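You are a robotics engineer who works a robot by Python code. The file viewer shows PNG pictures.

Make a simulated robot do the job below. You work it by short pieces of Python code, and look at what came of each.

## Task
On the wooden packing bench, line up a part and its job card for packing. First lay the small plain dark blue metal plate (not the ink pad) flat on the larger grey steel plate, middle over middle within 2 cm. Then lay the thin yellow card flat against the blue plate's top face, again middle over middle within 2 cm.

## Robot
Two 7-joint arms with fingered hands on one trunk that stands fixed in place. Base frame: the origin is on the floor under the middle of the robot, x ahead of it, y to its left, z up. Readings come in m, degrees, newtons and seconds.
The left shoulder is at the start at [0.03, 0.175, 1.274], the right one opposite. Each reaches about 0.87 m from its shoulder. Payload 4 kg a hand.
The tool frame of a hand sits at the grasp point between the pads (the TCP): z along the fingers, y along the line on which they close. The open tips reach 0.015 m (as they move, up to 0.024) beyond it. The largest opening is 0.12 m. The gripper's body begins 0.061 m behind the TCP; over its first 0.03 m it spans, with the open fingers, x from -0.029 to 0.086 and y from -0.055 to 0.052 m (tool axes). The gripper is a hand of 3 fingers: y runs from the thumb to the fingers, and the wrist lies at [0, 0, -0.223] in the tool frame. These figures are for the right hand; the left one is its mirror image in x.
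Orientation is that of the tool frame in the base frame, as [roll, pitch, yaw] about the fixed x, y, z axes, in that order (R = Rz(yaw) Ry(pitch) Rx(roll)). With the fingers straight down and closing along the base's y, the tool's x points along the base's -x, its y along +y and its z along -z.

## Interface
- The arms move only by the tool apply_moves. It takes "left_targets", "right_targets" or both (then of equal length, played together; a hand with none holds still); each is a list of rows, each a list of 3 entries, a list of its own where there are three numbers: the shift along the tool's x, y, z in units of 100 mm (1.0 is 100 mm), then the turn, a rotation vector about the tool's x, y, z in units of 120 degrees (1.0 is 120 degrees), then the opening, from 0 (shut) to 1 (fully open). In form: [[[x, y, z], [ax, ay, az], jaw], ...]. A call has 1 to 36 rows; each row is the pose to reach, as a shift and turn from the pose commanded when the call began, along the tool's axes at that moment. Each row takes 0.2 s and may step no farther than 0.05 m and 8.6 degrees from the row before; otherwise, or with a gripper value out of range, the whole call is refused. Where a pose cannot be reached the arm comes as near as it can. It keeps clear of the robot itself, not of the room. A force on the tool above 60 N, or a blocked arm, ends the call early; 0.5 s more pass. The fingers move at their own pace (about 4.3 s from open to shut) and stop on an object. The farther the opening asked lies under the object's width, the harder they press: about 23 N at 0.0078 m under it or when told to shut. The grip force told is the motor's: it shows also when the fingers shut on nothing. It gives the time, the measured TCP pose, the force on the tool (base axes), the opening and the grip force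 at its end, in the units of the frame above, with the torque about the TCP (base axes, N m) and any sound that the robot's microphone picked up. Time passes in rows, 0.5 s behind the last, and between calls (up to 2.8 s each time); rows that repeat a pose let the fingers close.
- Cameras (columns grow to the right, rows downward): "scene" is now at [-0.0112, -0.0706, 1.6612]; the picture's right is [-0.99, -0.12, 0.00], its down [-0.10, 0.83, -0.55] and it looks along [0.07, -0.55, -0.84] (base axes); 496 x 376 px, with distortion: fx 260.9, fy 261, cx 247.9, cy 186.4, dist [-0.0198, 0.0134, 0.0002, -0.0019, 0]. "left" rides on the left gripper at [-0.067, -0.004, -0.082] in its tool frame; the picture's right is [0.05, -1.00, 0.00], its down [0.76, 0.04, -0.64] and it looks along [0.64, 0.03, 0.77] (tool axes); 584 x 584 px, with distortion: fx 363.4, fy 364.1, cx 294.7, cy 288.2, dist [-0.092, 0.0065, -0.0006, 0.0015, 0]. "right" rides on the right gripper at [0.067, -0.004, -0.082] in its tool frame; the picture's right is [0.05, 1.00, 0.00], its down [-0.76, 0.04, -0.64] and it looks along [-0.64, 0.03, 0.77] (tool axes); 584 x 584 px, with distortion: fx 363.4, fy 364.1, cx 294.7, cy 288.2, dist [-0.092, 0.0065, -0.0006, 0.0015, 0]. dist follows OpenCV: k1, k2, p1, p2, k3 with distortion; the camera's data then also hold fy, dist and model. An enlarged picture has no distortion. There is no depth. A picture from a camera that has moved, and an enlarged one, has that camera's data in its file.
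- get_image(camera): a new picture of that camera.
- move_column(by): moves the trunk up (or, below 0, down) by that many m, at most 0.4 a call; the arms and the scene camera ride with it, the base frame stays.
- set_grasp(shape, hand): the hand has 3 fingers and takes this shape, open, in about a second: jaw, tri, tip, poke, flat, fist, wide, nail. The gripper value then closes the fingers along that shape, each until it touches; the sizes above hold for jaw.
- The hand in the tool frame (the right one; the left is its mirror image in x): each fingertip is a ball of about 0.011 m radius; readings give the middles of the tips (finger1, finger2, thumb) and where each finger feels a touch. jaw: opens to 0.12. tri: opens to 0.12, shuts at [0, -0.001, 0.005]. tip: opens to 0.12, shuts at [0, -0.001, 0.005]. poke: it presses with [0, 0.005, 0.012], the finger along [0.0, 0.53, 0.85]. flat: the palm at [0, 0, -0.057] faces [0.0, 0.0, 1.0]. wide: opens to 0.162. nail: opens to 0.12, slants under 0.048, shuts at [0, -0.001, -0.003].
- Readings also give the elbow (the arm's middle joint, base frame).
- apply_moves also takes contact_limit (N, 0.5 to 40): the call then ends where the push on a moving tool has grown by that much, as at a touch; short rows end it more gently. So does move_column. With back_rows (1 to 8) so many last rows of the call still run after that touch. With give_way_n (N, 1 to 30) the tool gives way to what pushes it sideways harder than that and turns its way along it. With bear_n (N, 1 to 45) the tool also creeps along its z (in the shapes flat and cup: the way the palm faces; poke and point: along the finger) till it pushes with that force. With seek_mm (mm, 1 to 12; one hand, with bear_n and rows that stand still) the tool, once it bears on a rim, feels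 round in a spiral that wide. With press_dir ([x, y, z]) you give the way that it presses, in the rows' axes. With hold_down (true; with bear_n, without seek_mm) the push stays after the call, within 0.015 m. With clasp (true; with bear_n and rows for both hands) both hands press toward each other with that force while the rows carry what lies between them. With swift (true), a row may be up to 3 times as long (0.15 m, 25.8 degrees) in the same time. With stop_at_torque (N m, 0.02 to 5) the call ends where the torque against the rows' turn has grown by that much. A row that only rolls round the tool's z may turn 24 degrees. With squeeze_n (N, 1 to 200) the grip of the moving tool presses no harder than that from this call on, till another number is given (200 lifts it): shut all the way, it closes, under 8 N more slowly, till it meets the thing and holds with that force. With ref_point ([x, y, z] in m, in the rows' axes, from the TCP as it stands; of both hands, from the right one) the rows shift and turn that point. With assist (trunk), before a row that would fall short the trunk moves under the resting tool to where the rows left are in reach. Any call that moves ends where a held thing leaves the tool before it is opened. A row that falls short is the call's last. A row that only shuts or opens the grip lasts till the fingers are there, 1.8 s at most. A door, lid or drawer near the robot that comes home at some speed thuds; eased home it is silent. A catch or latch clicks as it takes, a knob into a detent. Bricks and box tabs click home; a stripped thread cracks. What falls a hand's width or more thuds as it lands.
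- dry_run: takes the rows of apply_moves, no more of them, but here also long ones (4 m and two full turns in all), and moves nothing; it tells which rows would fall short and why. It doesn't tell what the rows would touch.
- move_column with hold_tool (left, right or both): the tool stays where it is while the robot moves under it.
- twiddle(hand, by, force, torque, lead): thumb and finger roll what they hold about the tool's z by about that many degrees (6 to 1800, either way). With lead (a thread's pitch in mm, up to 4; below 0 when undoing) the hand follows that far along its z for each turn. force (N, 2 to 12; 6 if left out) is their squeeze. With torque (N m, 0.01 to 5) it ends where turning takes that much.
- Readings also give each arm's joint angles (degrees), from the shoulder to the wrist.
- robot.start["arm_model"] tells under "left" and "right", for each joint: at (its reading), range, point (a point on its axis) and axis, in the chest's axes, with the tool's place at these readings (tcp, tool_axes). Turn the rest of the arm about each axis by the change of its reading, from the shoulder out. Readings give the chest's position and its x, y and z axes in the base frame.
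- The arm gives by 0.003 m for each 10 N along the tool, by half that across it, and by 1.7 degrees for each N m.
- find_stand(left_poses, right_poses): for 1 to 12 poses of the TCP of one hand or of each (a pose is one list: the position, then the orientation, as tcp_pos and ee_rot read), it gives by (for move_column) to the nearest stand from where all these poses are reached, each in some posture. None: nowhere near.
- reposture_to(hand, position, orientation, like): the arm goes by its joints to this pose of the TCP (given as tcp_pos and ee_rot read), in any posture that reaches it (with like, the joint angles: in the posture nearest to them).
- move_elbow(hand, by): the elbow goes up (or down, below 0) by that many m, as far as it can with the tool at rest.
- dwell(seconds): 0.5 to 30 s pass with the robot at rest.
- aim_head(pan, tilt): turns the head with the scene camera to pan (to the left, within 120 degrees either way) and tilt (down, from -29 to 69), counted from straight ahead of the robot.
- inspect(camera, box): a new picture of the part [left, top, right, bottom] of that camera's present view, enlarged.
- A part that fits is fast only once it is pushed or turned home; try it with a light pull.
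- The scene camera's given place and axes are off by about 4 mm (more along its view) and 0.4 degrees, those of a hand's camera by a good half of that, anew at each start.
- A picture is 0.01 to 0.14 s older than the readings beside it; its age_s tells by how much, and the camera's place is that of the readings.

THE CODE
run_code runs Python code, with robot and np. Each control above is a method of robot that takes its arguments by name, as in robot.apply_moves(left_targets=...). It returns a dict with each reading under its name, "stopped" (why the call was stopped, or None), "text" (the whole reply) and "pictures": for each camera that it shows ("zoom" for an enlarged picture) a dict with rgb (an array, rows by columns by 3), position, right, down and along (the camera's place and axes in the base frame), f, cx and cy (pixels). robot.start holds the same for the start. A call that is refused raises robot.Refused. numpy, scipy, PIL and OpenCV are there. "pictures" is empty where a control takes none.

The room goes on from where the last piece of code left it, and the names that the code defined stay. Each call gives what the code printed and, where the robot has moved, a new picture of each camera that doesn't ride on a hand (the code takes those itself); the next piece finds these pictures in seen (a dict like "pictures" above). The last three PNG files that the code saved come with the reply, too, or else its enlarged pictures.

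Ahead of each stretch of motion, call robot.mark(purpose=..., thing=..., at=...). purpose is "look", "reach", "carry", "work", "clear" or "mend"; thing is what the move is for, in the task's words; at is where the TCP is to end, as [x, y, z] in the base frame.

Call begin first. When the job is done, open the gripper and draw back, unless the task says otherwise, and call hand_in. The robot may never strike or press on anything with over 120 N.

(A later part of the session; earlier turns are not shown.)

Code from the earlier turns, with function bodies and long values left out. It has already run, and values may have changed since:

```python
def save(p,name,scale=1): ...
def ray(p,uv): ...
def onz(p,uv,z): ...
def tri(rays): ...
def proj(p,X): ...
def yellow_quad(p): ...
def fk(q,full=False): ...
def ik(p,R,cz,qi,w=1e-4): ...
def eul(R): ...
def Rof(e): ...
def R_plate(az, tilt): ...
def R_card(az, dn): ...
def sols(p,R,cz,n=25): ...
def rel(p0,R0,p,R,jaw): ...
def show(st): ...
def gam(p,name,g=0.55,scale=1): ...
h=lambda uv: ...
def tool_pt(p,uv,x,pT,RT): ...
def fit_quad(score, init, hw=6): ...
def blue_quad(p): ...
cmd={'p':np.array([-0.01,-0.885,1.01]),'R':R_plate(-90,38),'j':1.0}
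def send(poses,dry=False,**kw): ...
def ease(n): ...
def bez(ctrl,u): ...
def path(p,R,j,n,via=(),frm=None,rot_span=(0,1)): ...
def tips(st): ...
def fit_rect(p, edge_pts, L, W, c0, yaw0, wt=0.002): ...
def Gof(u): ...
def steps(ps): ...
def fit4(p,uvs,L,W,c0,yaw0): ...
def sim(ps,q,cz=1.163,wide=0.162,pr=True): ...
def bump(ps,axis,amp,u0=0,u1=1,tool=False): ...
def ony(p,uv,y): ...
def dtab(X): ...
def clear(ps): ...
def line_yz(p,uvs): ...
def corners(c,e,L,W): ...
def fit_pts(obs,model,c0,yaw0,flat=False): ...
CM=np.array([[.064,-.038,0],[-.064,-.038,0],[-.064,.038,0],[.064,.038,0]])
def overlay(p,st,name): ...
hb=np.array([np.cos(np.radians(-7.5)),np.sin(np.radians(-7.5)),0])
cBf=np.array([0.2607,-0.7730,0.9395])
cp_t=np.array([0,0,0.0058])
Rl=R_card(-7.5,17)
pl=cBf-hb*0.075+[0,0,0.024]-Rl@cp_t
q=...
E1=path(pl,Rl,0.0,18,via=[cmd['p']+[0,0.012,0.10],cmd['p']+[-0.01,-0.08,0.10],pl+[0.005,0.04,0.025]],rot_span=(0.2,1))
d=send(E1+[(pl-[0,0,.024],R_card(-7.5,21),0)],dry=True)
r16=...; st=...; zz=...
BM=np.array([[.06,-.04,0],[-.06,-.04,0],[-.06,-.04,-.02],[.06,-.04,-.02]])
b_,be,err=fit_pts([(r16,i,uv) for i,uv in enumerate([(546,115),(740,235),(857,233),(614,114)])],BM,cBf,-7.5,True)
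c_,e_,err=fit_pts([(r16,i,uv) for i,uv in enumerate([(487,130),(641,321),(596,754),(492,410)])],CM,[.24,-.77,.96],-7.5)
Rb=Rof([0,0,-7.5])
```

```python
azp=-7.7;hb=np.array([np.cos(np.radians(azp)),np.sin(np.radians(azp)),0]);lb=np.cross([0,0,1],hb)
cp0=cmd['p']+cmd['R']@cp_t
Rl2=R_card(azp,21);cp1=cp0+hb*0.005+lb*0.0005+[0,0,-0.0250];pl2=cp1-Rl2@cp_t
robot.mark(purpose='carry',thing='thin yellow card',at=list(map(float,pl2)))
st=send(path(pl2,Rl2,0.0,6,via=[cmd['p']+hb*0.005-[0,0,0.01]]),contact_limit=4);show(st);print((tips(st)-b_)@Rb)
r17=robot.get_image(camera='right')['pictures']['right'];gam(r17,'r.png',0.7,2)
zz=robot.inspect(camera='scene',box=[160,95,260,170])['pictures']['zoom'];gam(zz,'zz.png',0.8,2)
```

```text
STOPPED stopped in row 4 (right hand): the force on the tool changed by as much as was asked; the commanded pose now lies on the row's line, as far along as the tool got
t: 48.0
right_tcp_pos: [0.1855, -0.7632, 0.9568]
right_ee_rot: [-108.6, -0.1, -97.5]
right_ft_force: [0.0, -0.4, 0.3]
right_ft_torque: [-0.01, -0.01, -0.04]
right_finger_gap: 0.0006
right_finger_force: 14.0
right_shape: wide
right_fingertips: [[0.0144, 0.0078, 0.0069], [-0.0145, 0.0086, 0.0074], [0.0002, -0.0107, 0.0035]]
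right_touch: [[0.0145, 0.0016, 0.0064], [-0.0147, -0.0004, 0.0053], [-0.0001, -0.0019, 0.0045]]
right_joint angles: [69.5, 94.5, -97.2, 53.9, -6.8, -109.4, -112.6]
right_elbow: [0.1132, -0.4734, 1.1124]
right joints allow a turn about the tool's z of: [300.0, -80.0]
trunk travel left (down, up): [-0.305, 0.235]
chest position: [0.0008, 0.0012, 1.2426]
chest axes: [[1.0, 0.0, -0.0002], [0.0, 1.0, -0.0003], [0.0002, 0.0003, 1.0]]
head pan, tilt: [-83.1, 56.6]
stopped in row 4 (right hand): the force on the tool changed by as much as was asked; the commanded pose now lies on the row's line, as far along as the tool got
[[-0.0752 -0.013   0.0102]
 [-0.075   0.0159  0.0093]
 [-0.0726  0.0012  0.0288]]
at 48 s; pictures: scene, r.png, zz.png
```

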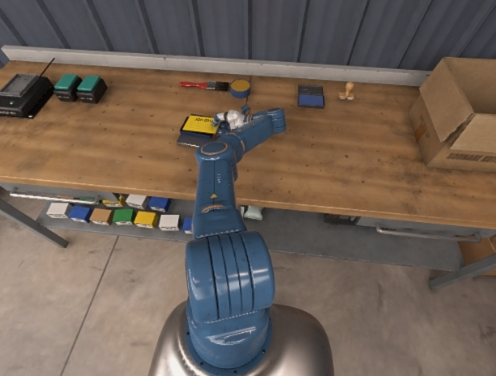

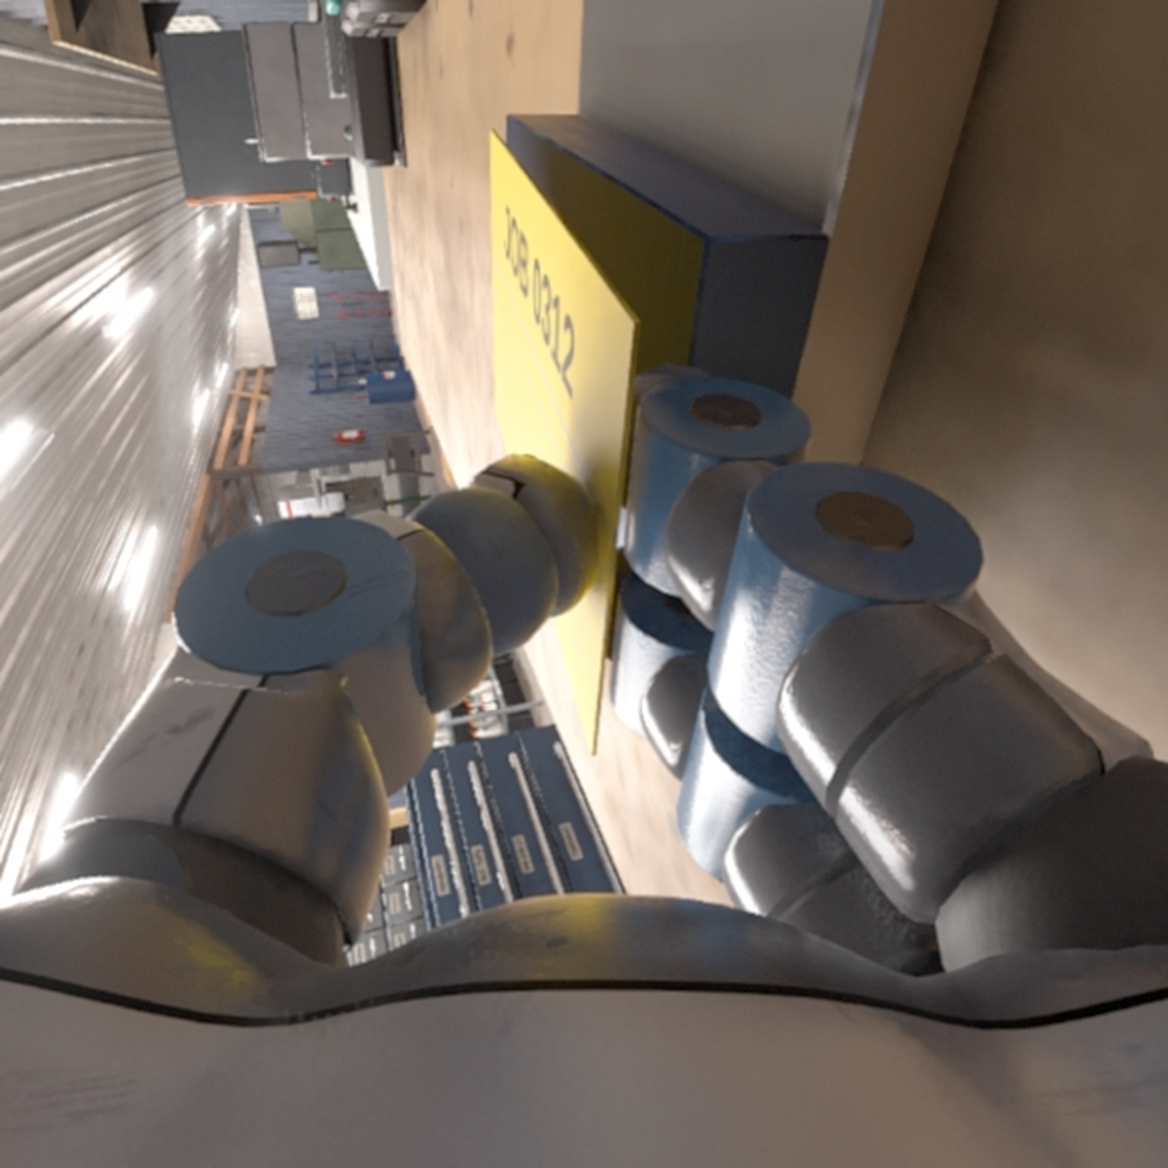

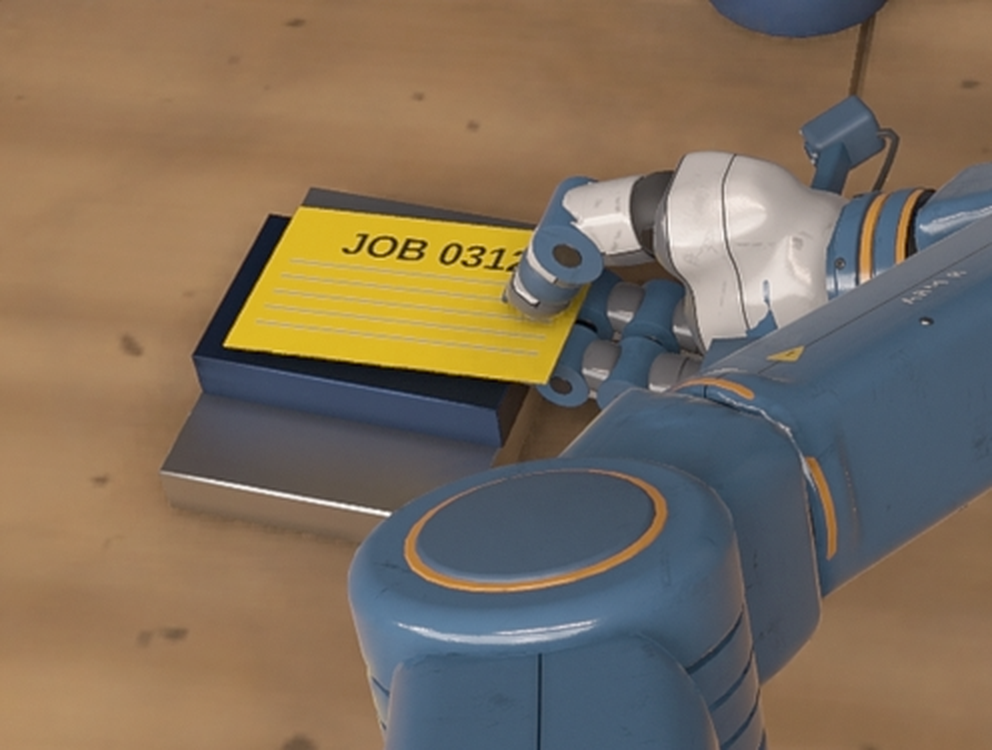

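```python
b_,be,err=fit_pts([(r17,i,uv) for i,uv in enumerate([(507,116),(705,238),(826,237),(579,115)])],BM,cBf,-7.5,True);print('blue',b_,be,err)
c_,e_,err=fit_pts([(r17,i,uv) for i,uv in enumerate([(490,130),(635,322),(593,755),(496,410)])],CM,[.24,-.77,.96],-7.5);print('card',(c_-b_)@Rb,e_,err,(tips(st)-b_)@Rb)
dense=path(pl2,Rl2,0.0,200,via=[pl+hb*0.005-[0,0,0.01]],frm=(pl,Rl,0))
k=int(np.argmin([np.linalg.norm(p-st['right_tcp_pos']) for p,_,_ in dense]));print(dense[k][0],eul(dense[k][1]),pl2)
cmd.update(p=dense[k][0],R=dense[k][1],j=0.0)
st=send(path(pl2,Rl2,0.0,5),contact_limit=12);show(st);print((tips(st)-b_)@Rb)
r18=robot.get_image(camera='right')['pictures']['right'];gam(r18,'r.png',0.7,2)
zz=robot.inspect(camera='scene',box=[160,95,260,170])['pictures']['zoom'];gam(zz,'zz.png',0.8,2)
```

```text
blue [ 0.2644 -0.7747  0.9381] [-0.0003  0.0014 -7.7131] 0.40603787514399414
card [-0.0213 -0.0007  0.0142] [-0.0958  5.3366 -7.8236] 0.17213761282408768 [[-0.0757 -0.0133  0.0091]
 [-0.0754  0.0156  0.0082]
 [-0.073   0.0009  0.0277]]
[ 0.1841 -0.7628  0.9564] [-108.6047    0.0017  -97.5802] [ 0.186  -0.7627  0.9406]
STOPPED stopped in row 4 (right hand): the force on the tool changed by as much as was asked; the commanded pose now lies on the row's line, as far along as the tool got
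t: 49.3
right_tcp_pos: [0.1841, -0.7646, 0.9547]
right_ee_rot: [-110.1, 0.1, -97.5]
right_ft_force: [0.3, 0.8, 0.6]
right_ft_torque: [0.02, 0.04, 0.01]
right_finger_gap: 0.0007
right_finger_force: 13.9
right_shape: wide
right_fingertips: [[0.0153, 0.0093, 0.0066], [-0.0157, 0.0097, 0.0068], [0.0003, -0.0092, 0.0021]]
right_touch: [[0.0151, 0.0018, 0.0046], [-0.0145, 0.0013, 0.005], [-0.0001, -0.0011, 0.0051]]
right_joint angles: [69.4, 94.4, -97.8, 53.9, -7.8, -108.9, -112.4]
right_elbow: [0.1152, -0.4715, 1.1135]
right joints allow a turn about the tool's z of: [300.0, -80.0]
trunk travel left (down, up): [-0.305, 0.235]
chest position: [0.0007, 0.0012, 1.2426]
chest axes: [[1.0, 0.0, -0.0001], [0.0, 1.0, -0.0003], [0.0001, 0.0003, 1.0]]
head pan, tilt: [-83.1, 56.6]
stopped in row 4 (right hand): the force on the tool changed by as much as was asked; the commanded pose now lies on the row's line, as far along as the tool got
[[-0.0779 -0.0157  0.0056]
 [-0.0779  0.0153  0.0052]
 [-0.0758 -0.0008  0.0245]]
at 49 s; pictures: scene, r.png, zz.png
```

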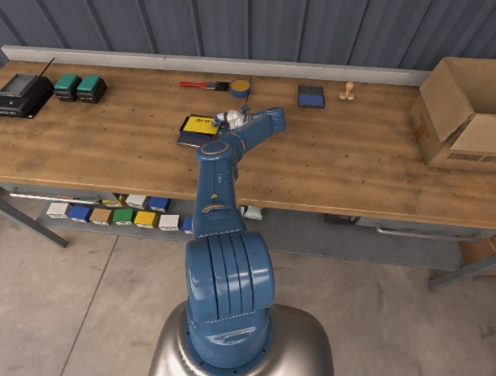

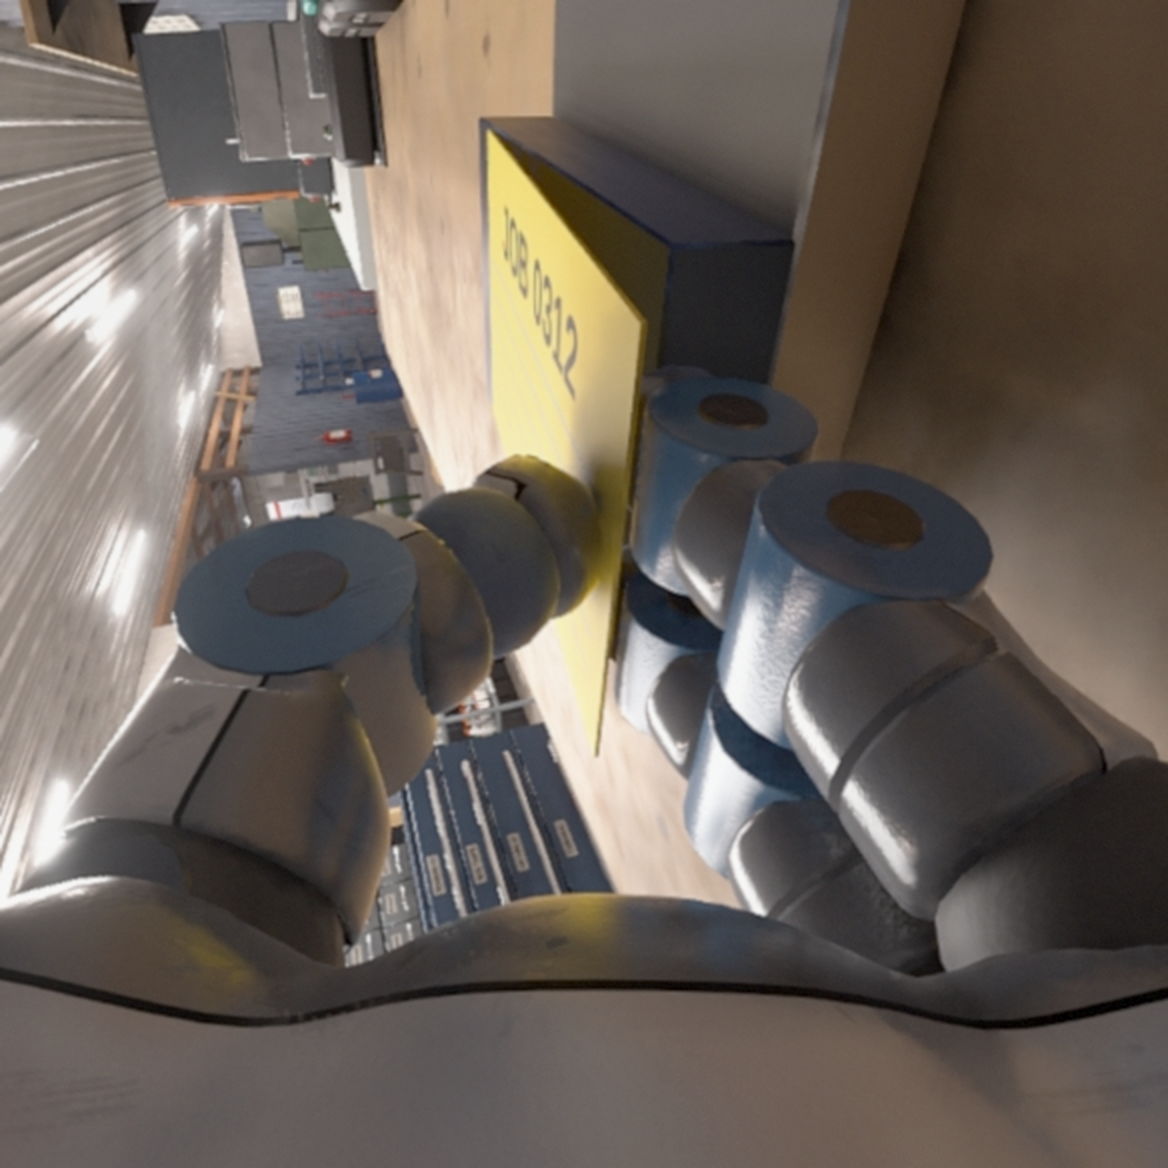

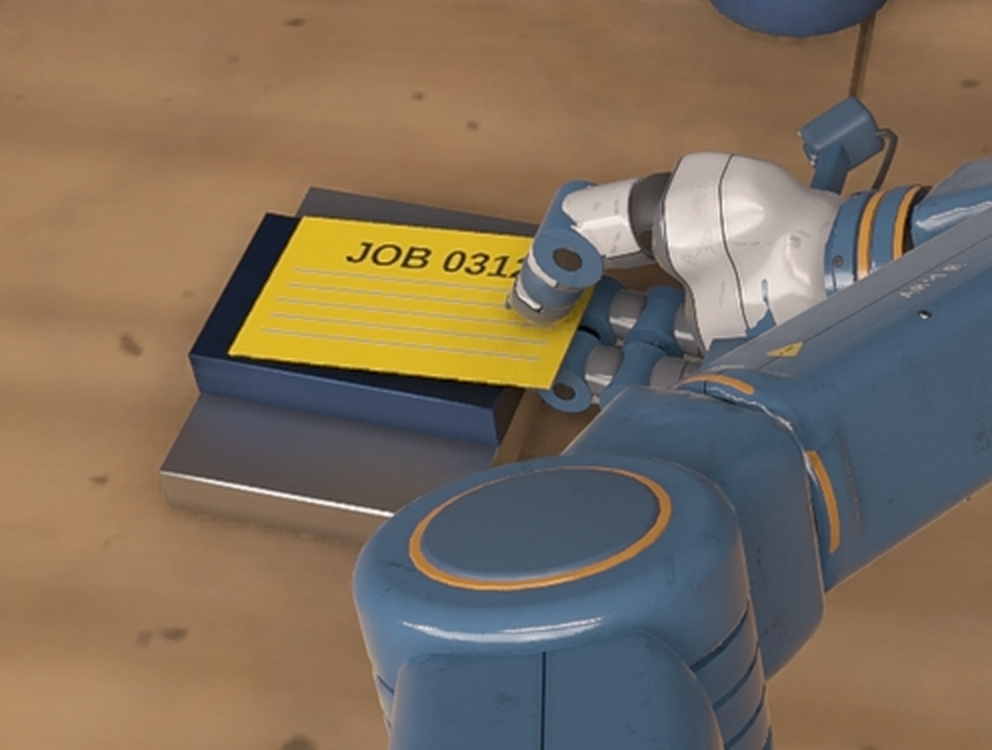

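```python
b_,be,err=fit_pts([(r18,i,uv) for i,uv in enumerate([(480,118),(670,245),(793,241),(552,117)])],BM,cBf,-7.5,True);print('blue',b_,be,err)
c_,e_,err=fit_pts([(r18,i,uv) for i,uv in enumerate([(487,129),(641,322),(596,756),(493,410)])],CM,[.24,-.77,.96],-7.5);print('card',(c_-b_)@Rb,e_,err,(tips(st)-b_)@Rb)
za=robot.inspect(camera='right',box=[290,150,420,280])['pictures']['zoom'];gam(za,'za.png',0.6,1.5)
zc=robot.inspect(camera='scene',box=[198,112,232,142])['pictures']['zoom'];gam(zc,'zc.png',0.7,2)
```

```text
blue [ 0.2662 -0.7728  0.9385] [-0.0006  0.0129 -7.9015] 1.0866858340831413
card [-0.0241 -0.0022  0.0099] [ 0.2699  6.2938 -7.7406] 0.17699648242574995 [[-0.0795 -0.0178  0.0052]
 [-0.0794  0.0132  0.0048]
 [-0.0773 -0.0029  0.0241]]
at 49 s; pictures: za.png, zc.png
```

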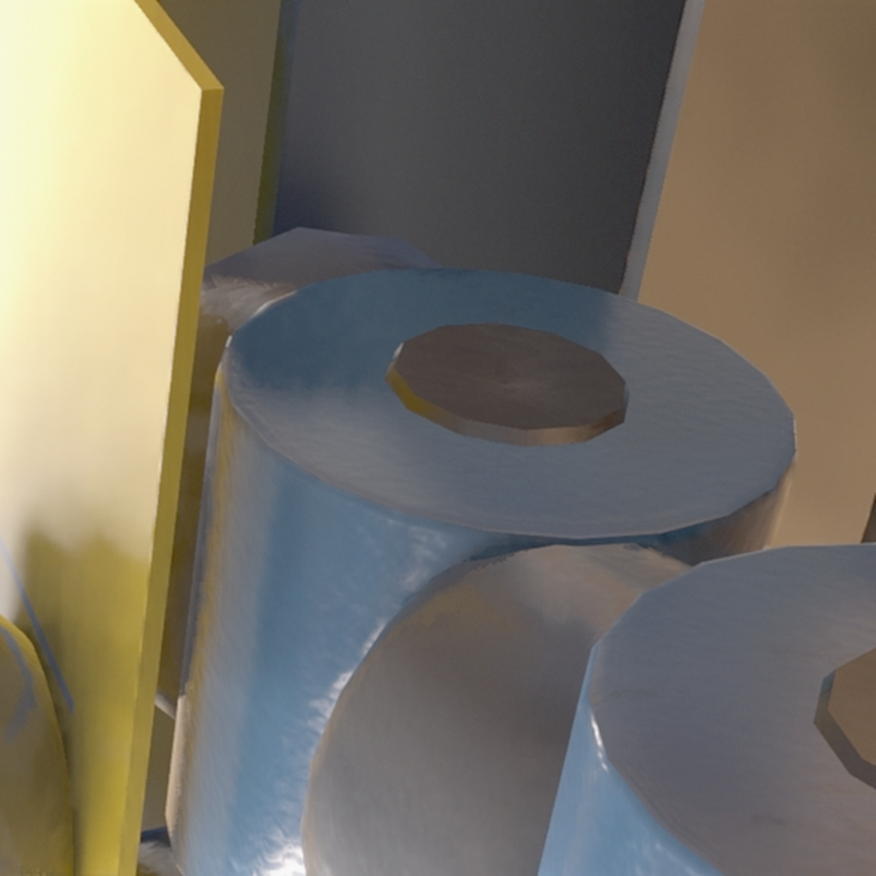

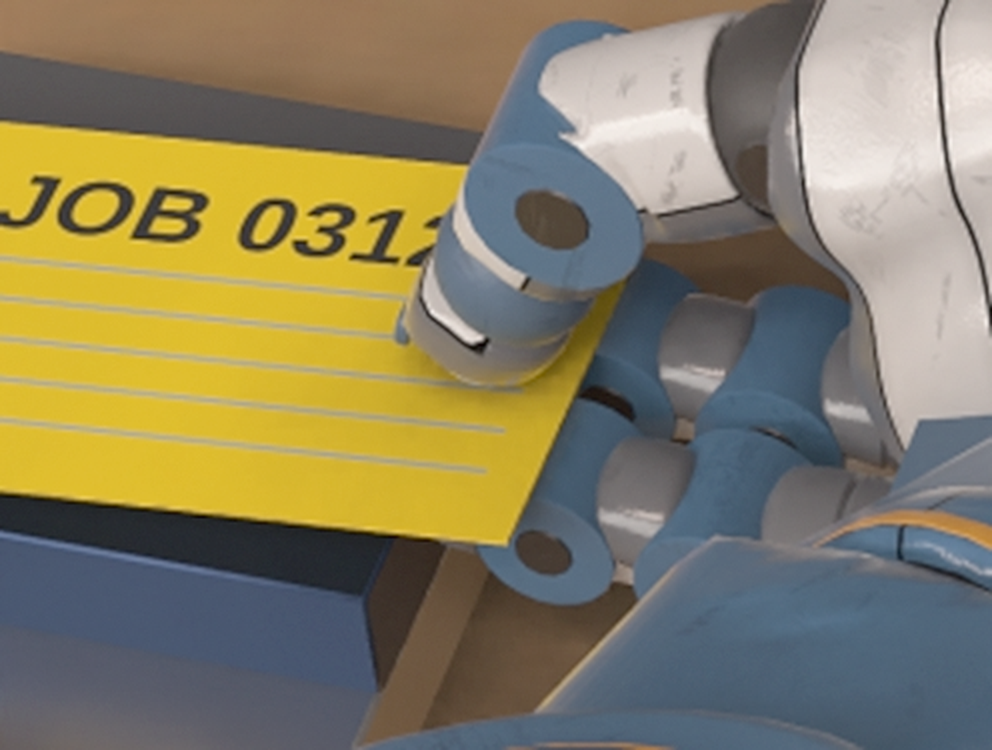

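```python
cmd.update(p=np.array([0.1842,-0.7638,0.9547]),R=Rof(st['right_ee_rot']),j=0.0)
cp0=cmd['p']+cmd['R']@cp_t
Rl3=R_card(azp,15);cp2=cp0-hb*0.001+lb*0.0012;cp2[2]=0.9385+0.003;pl3=cp2-Rl3@cp_t;print(cp0,cp2)
robot.mark(purpose='carry',thing='thin yellow card',at=list(map(float,pl3)))
st=send(path(pl3,Rl3,0.0,5),contact_limit=6);show(st);print((tips(st)-b_)@Rb)
r19=robot.get_image(camera='right')['pictures']['right'];gam(r19,'r.png',0.7,2)
zz=robot.inspect(camera='scene',box=[160,95,260,170])['pictures']['zoom'];gam(zz,'zz.png',0.8,2)
```

```text
[ 0.1896 -0.7645  0.9527] [ 0.1888 -0.7632  0.9415]
t: 50.6
right_tcp_pos: [0.1844, -0.763, 0.9429]
right_ee_rot: [-105.5, -0.1, -97.7]
right_ft_force: [0.2, 0.6, -0.1]
right_ft_torque: [-0.02, 0.0, 0.03]
right_finger_gap: 0.0003
right_finger_force: 14.0
right_shape: wide
right_fingertips: [[0.0153, 0.0093, 0.0066], [-0.0146, 0.0084, 0.0069], [-0.0006, -0.0109, 0.0026]]
right_touch: [[0.0147, 0.0004, 0.0057], [-0.0145, -0.0003, 0.0057], [-0.0006, -0.0017, 0.0046]]
right_joint angles: [72.0, 95.7, -94.8, 49.2, -5.1, -107.9, -114.4]
right_elbow: [0.0938, -0.4719, 1.1062]
right joints allow a turn about the tool's z of: [300.0, -70.0]
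trunk travel left (down, up): [-0.305, 0.235]
chest position: [0.0009, 0.0007, 1.2427]
chest axes: [[1.0, 0.0, -0.0002], [0.0, 1.0, 0.0001], [0.0002, -0.0001, 1.0]]
head pan, tilt: [-83.1, 56.6]
[[-0.0786 -0.0162 -0.0063]
 [-0.0779  0.0136 -0.0056]
 [-0.077  -0.0003  0.0142]]
at 51 s; pictures: scene, r.png, zz.png
```

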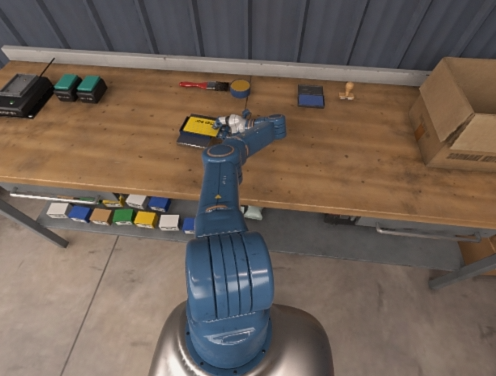

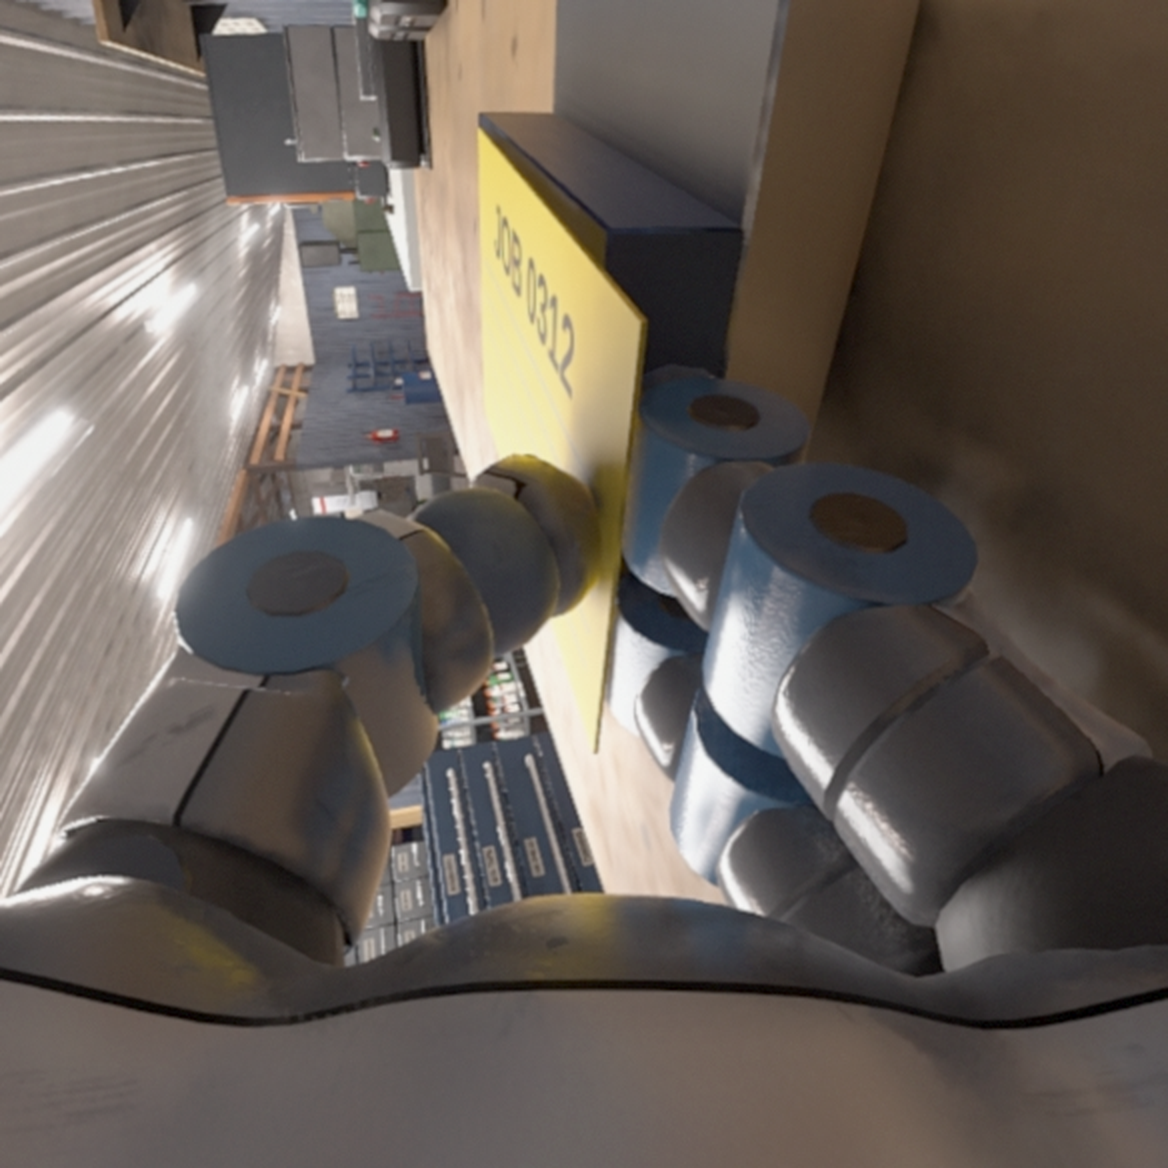

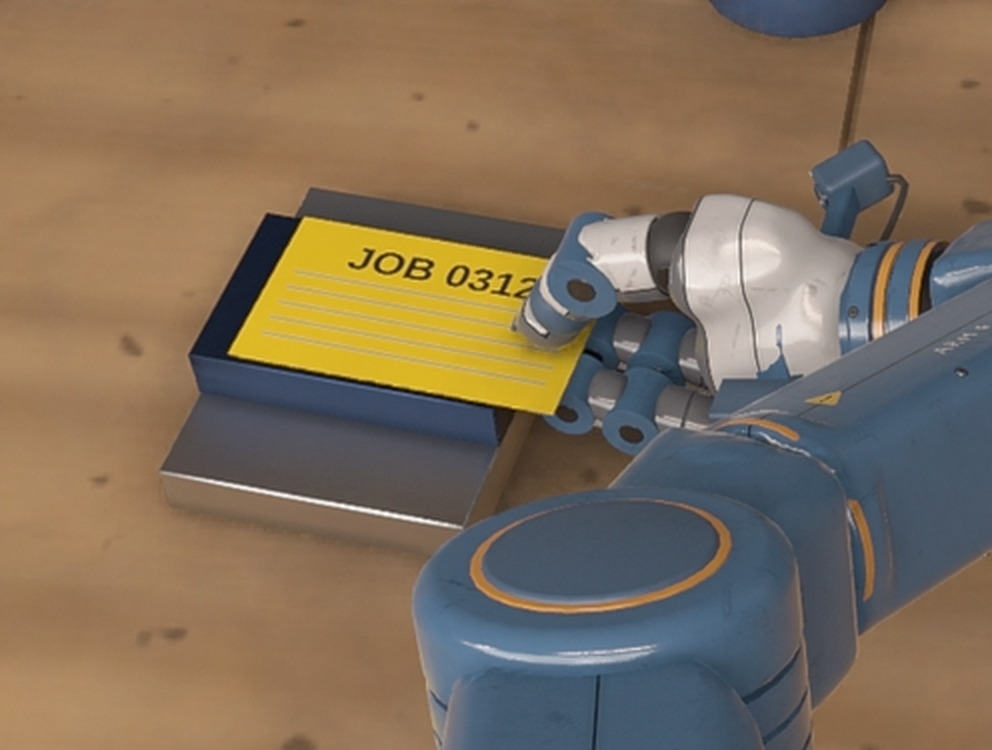

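```python
Ft=np.array([0,0.017,0.005])
def Fpose(a,z,dn,lat=-0.0005,j=0.08):
    R=R_card(azp,dn);return (b_+hb*a+lb*lat+[0,0,z]-R@Ft,R,j)
O=[]
for dn,j,dz in [(15,.04,-.0012),(16,.08,-.002),(18.5,.08,-.002),(21,.08,-.002)]:
    R=R_card(azp,dn);O.append((cp2+[0,0,dz]-R@cp_t,R,j))
print((O[-1][0]+O[-1][1]@Ft-b_)@Rb)
O+=[Fpose(-.088,-.015,24),Fpose(-.096,-.0145,27),Fpose(-.103,-.012,30),Fpose(-.107,-.007,33),Fpose(-.107,-.001,35),Fpose(-.105,.0025,35)]
robot.mark(purpose='clear',thing='thin yellow card',at=list(map(float,O[-1][0])))
st=send(O);show(st);print((tips(st)-b_)@Rb)
r20=robot.get_image(camera='right')['pictures']['right'];gam(r20,'r.png',0.7,2)
zz=robot.inspect(camera='scene',box=[160,95,260,170])['pictures']['zoom'];gam(zz,'zz.png',0.8,2)
```

```text
[-0.0849 -0.0005 -0.0146]
t: 52.9
right_tcp_pos: [0.1686, -0.7613, 0.9573]
right_ee_rot: [-125.4, -0.2, -97.7]
right_ft_force: [0.2, 0.0, 0.2]
right_ft_torque: [-0.03, -0.01, 0.0]
right_finger_gap: 0.0138
right_finger_force: 0.2
right_shape: wide
right_fingertips: [[0.0152, 0.017, 0.0046], [-0.0151, 0.0173, 0.004], [-0.0002, -0.019, 0.0023]]
right_joint angles: [65.0, 94.2, -106.0, 63.2, -17.0, -109.7, -110.3]
right_elbow: [0.1407, -0.4655, 1.1227]
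right joints allow a turn about the tool's z of: [300.0, -80.0]
trunk travel left (down, up): [-0.305, 0.235]
chest position: [0.0009, 0.0008, 1.2427]
chest axes: [[1.0, 0.0, -0.0003], [0.0, 1.0, 0.0001], [0.0003, -0.0001, 1.0]]
head pan, tilt: [-83.1, 56.6]
[[-0.1044 -0.0165  0.0023]
 [-0.105   0.0138  0.0023]
 [-0.0854 -0.0011  0.0329]]
at 53 s; pictures: scene, r.png, zz.png
```

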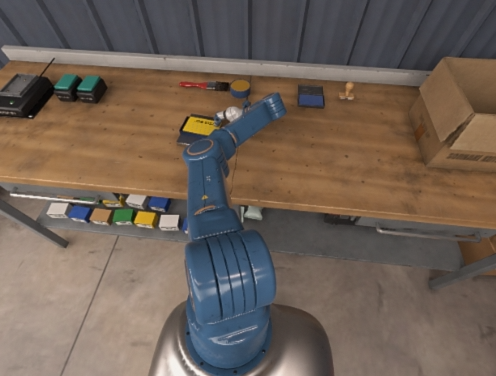

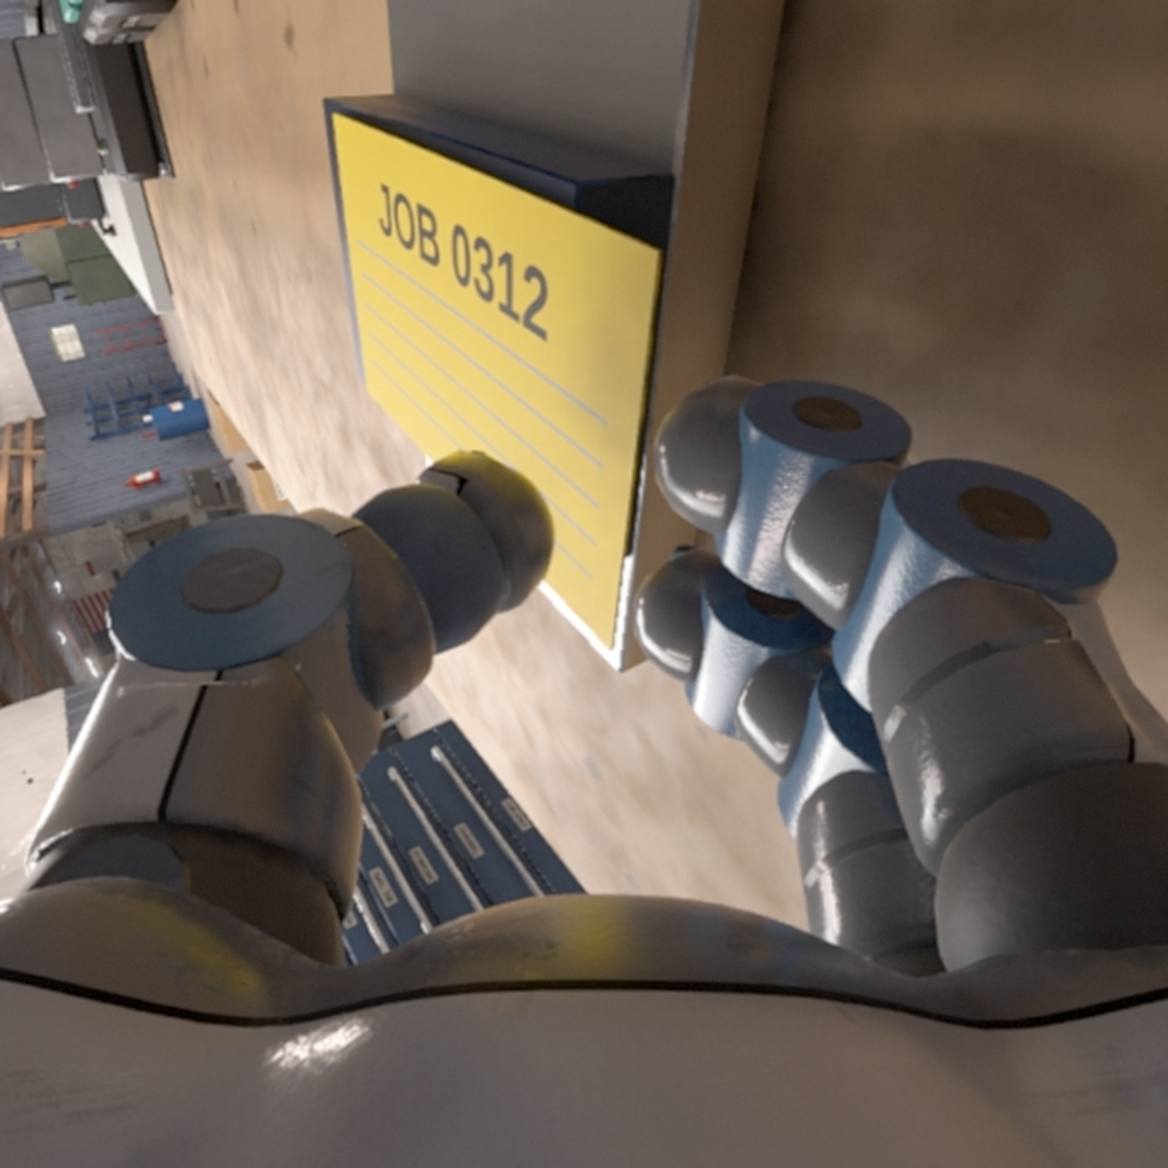

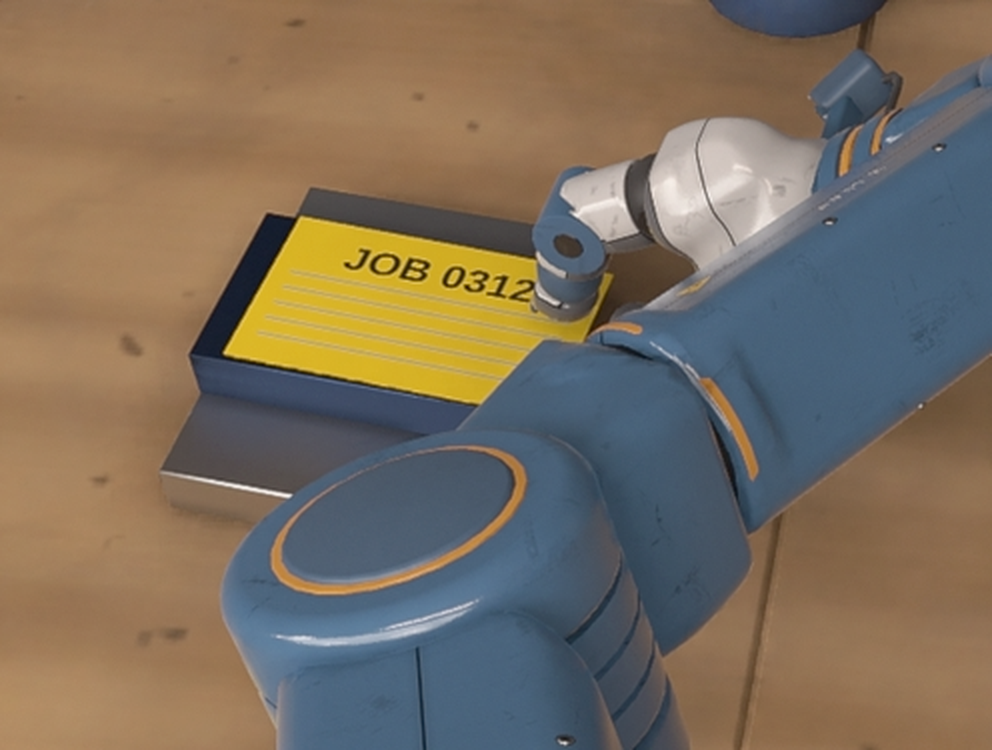

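```python
b2,be,err=fit_pts([(r20,i,uv) for i,uv in enumerate([(323,98),(579,183),(674,174),(392,93)])],BM,cBf,-7.5,True);print('blue',b2,be,err)
c_,e_,err=fit_pts([(r20,i,uv) for i,uv in enumerate([(332,112),(660,249),(611,650),(367,388)])],CM,[.24,-.77,.94],-7.5);off=(c_-b2)@Rb;print('card',off,e_,err)
T=(tips(st)-c_)@Rof(e_);print(T)
gap=-0.064-0.011-T[:2,0].mean();push=float(np.clip(gap-off[0]-0.001,0.02,0.03));print(gap,push)
pn=cmd['p']+hb*push
robot.mark(purpose='work',thing='thin yellow card',at=list(map(float,pn)))
st=send(path(pn,cmd['R'],0.08,6),contact_limit=4);show(st)
r21=robot.get_image(camera='right')['pictures']['right'];gam(r21,'r.png',0.7,2)
zz=robot.inspect(camera='scene',box=[160,95,260,170])['pictures']['zoom'];gam(zz,'zz.png',0.8,2)
```

```text
blue [ 0.2638 -0.7763  0.9385] [-0.0014 -0.006  -7.9022] 0.6155116877806108
card [-0.0216  0.0002  0.0043] [ 0.1077  0.4098 -8.6556] 0.5383163709393841
[[-0.0806 -0.0146 -0.0025]
 [-0.0817  0.0156 -0.0026]
 [-0.0621  0.0012  0.0282]]
0.0061578808377534405 0.026796055931089635
t: 54.5
right_tcp_pos: [0.194, -0.7637, 0.9562]
right_ee_rot: [-125.4, 0.0, -97.9]
right_ft_force: [-2.5, 0.3, 0.7]
right_ft_torque: [-0.02, 0.08, 0.0]
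right_finger_gap: 0.0139
right_finger_force: 0.1
right_shape: wide
right_fingertips: [[0.0152, 0.017, 0.0046], [-0.0152, 0.017, 0.0045], [-0.0002, -0.019, 0.0023]]
right_touch: [[0.0134, 0.0146, 0.0169], [-0.0177, 0.0145, 0.0162], -]
right_joint angles: [62.9, 93.8, -105.8, 62.1, -17.4, -106.9, -108.9]
right_elbow: [0.1518, -0.4619, 1.1273]
right joints allow a turn about the tool's z of: [300.0, -80.0]
trunk travel left (down, up): [-0.305, 0.235]
chest position: [0.0008, 0.0008, 1.2427]
chest axes: [[1.0, 0.0, -0.0001], [0.0, 1.0, 0.0001], [0.0001, -0.0001, 1.0]]
head pan, tilt: [-83.1, 56.6]
at 55 s; pictures: scene, r.png, zz.png
```

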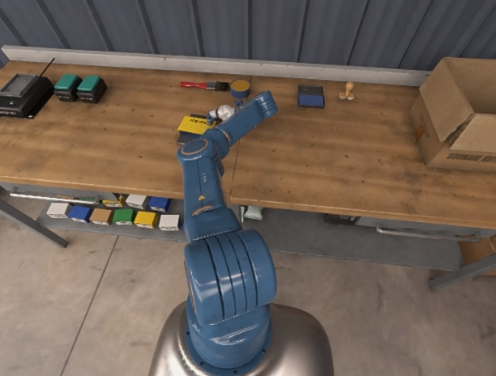

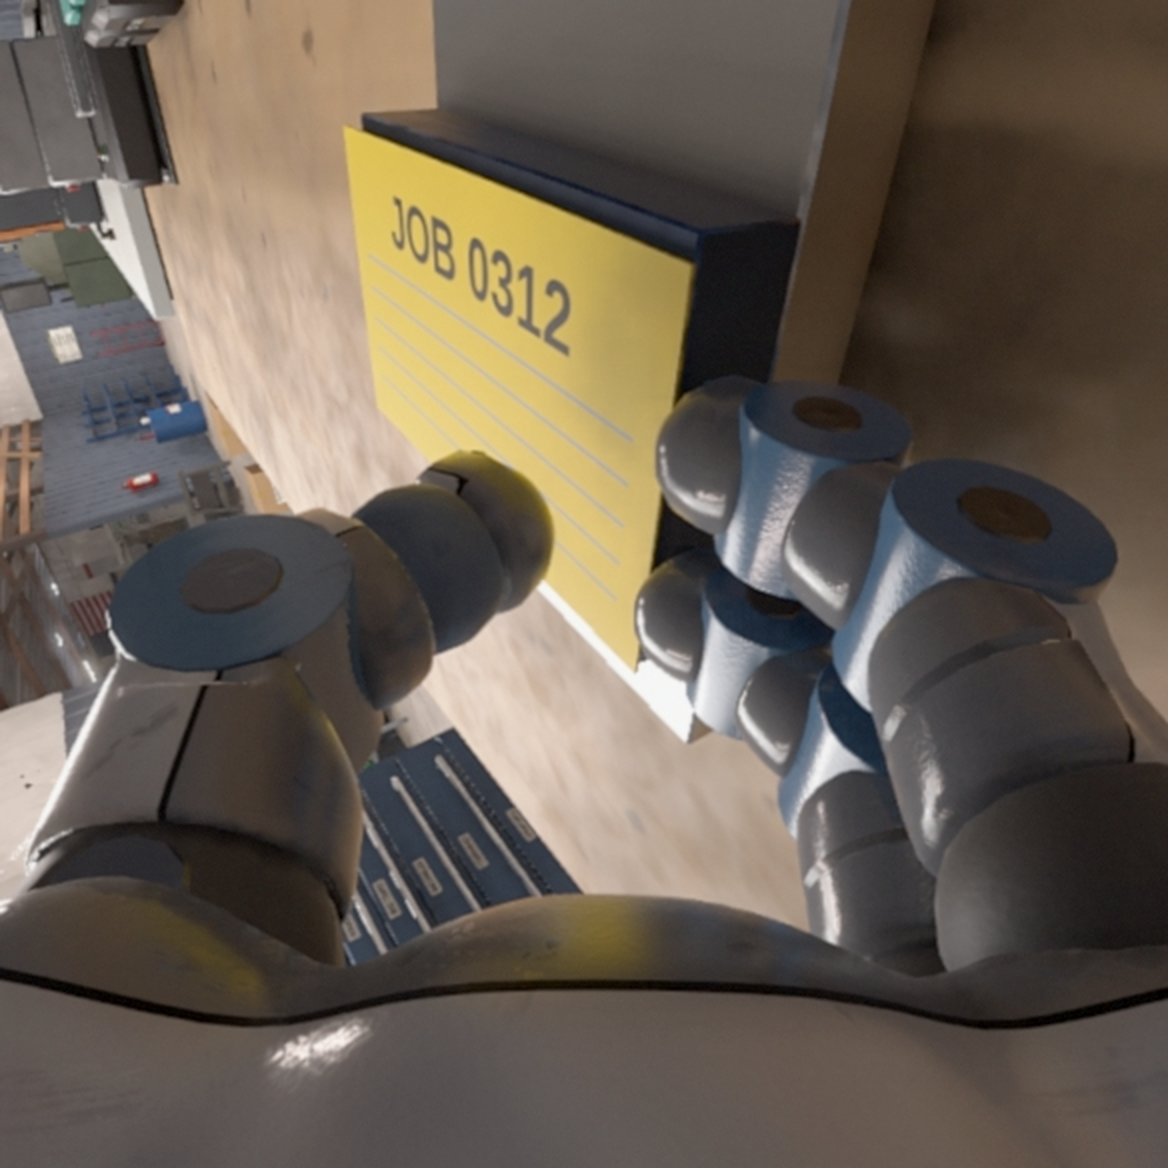

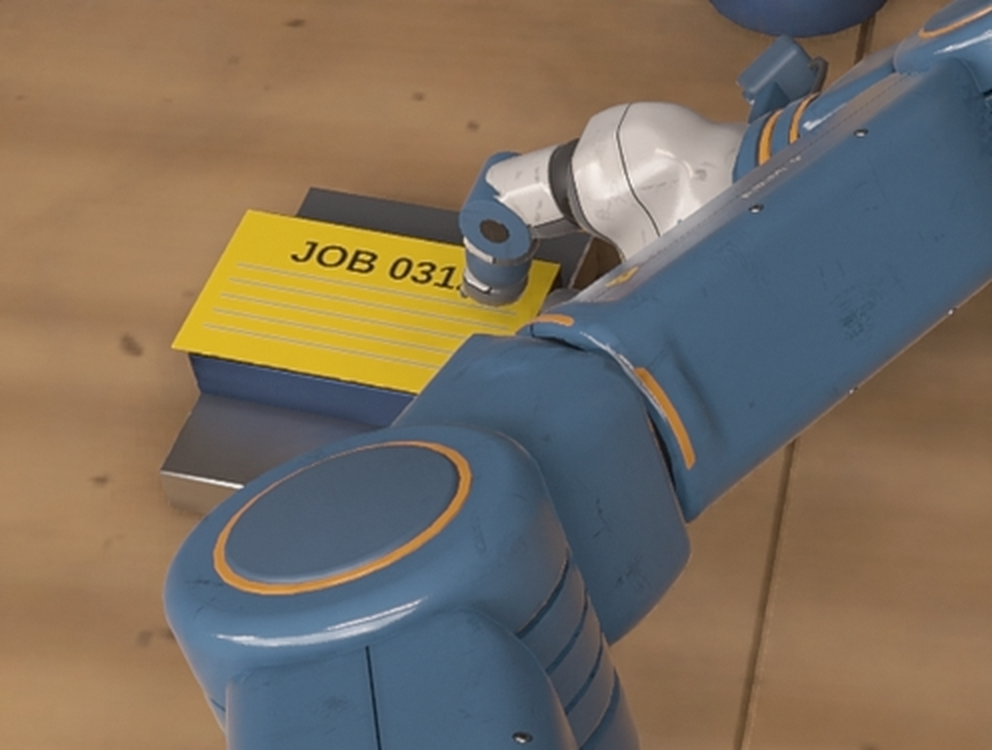

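```python
pf=cmd['p']-hb*0.09+[0,-0.01,0.13]
Z=path(pf,R_card(-20,48),0.75,14,via=[cmd['p']-hb*0.05,cmd['p']-hb*0.07+[0,0,0.03]],rot_span=(0.2,1))
Z=[(p,R,float(np.interp(i,[2,13],[0.08,0.75]))) for i,(p,R,j) in enumerate(Z)]
d=send(Z,dry=True);print(d,steps(Z))
if d.startswith('every'):
    robot.mark(purpose='clear',thing='thin yellow card',at=list(map(float,pf)))
    st=send(Z);show(st)
    r22=robot.get_image(camera='right')['pictures']['right'];gam(r22,'r.png',0.7,2)
    zz=robot.inspect(camera='scene',box=[160,95,240,160])['pictures']['zoom'];gam(zz,'zz.png',0.8,2)
```

```text
every row is in reach
right fingertips at the last pose, as now bent (base frame): [[0.092, -0.773, 1.072], [0.103, -0.745, 1.072], [0.122, -0.767, 1.097]] (np.float64(0.017994246082774525), np.float64(2.1044999150094514))
t: 57.8
right_tcp_pos: [0.1055, -0.762, 1.0886]
right_ee_rot: [-138.3, -0.1, -110.4]
right_ft_force: [-0.6, -0.3, 0.1]
right_ft_torque: [-0.01, 0.01, -0.01]
right_finger_gap: 0.1036
right_finger_force: 0.0
right_shape: wide
right_fingertips: [[0.015, 0.0609, 0.006], [-0.0141, 0.0597, 0.0051], [-0.0003, -0.0628, 0.004]]
right_joint angles: [59.6, 80.1, -111.6, 79.1, -39.4, -115.1, -104.2]
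right_elbow: [0.1654, -0.4775, 1.2088]
right joints allow a turn about the tool's z of: [290.0, -60.0]
trunk travel left (down, up): [-0.305, 0.235]
chest position: [0.001, 0.0009, 1.2432]
chest axes: [[1.0, 0.0, -0.0003], [0.0, 1.0, 0.0], [0.0003, 0.0, 1.0]]
head pan, tilt: [-83.1, 56.6]
at 58 s; pictures: scene, r.png, zz.png
```

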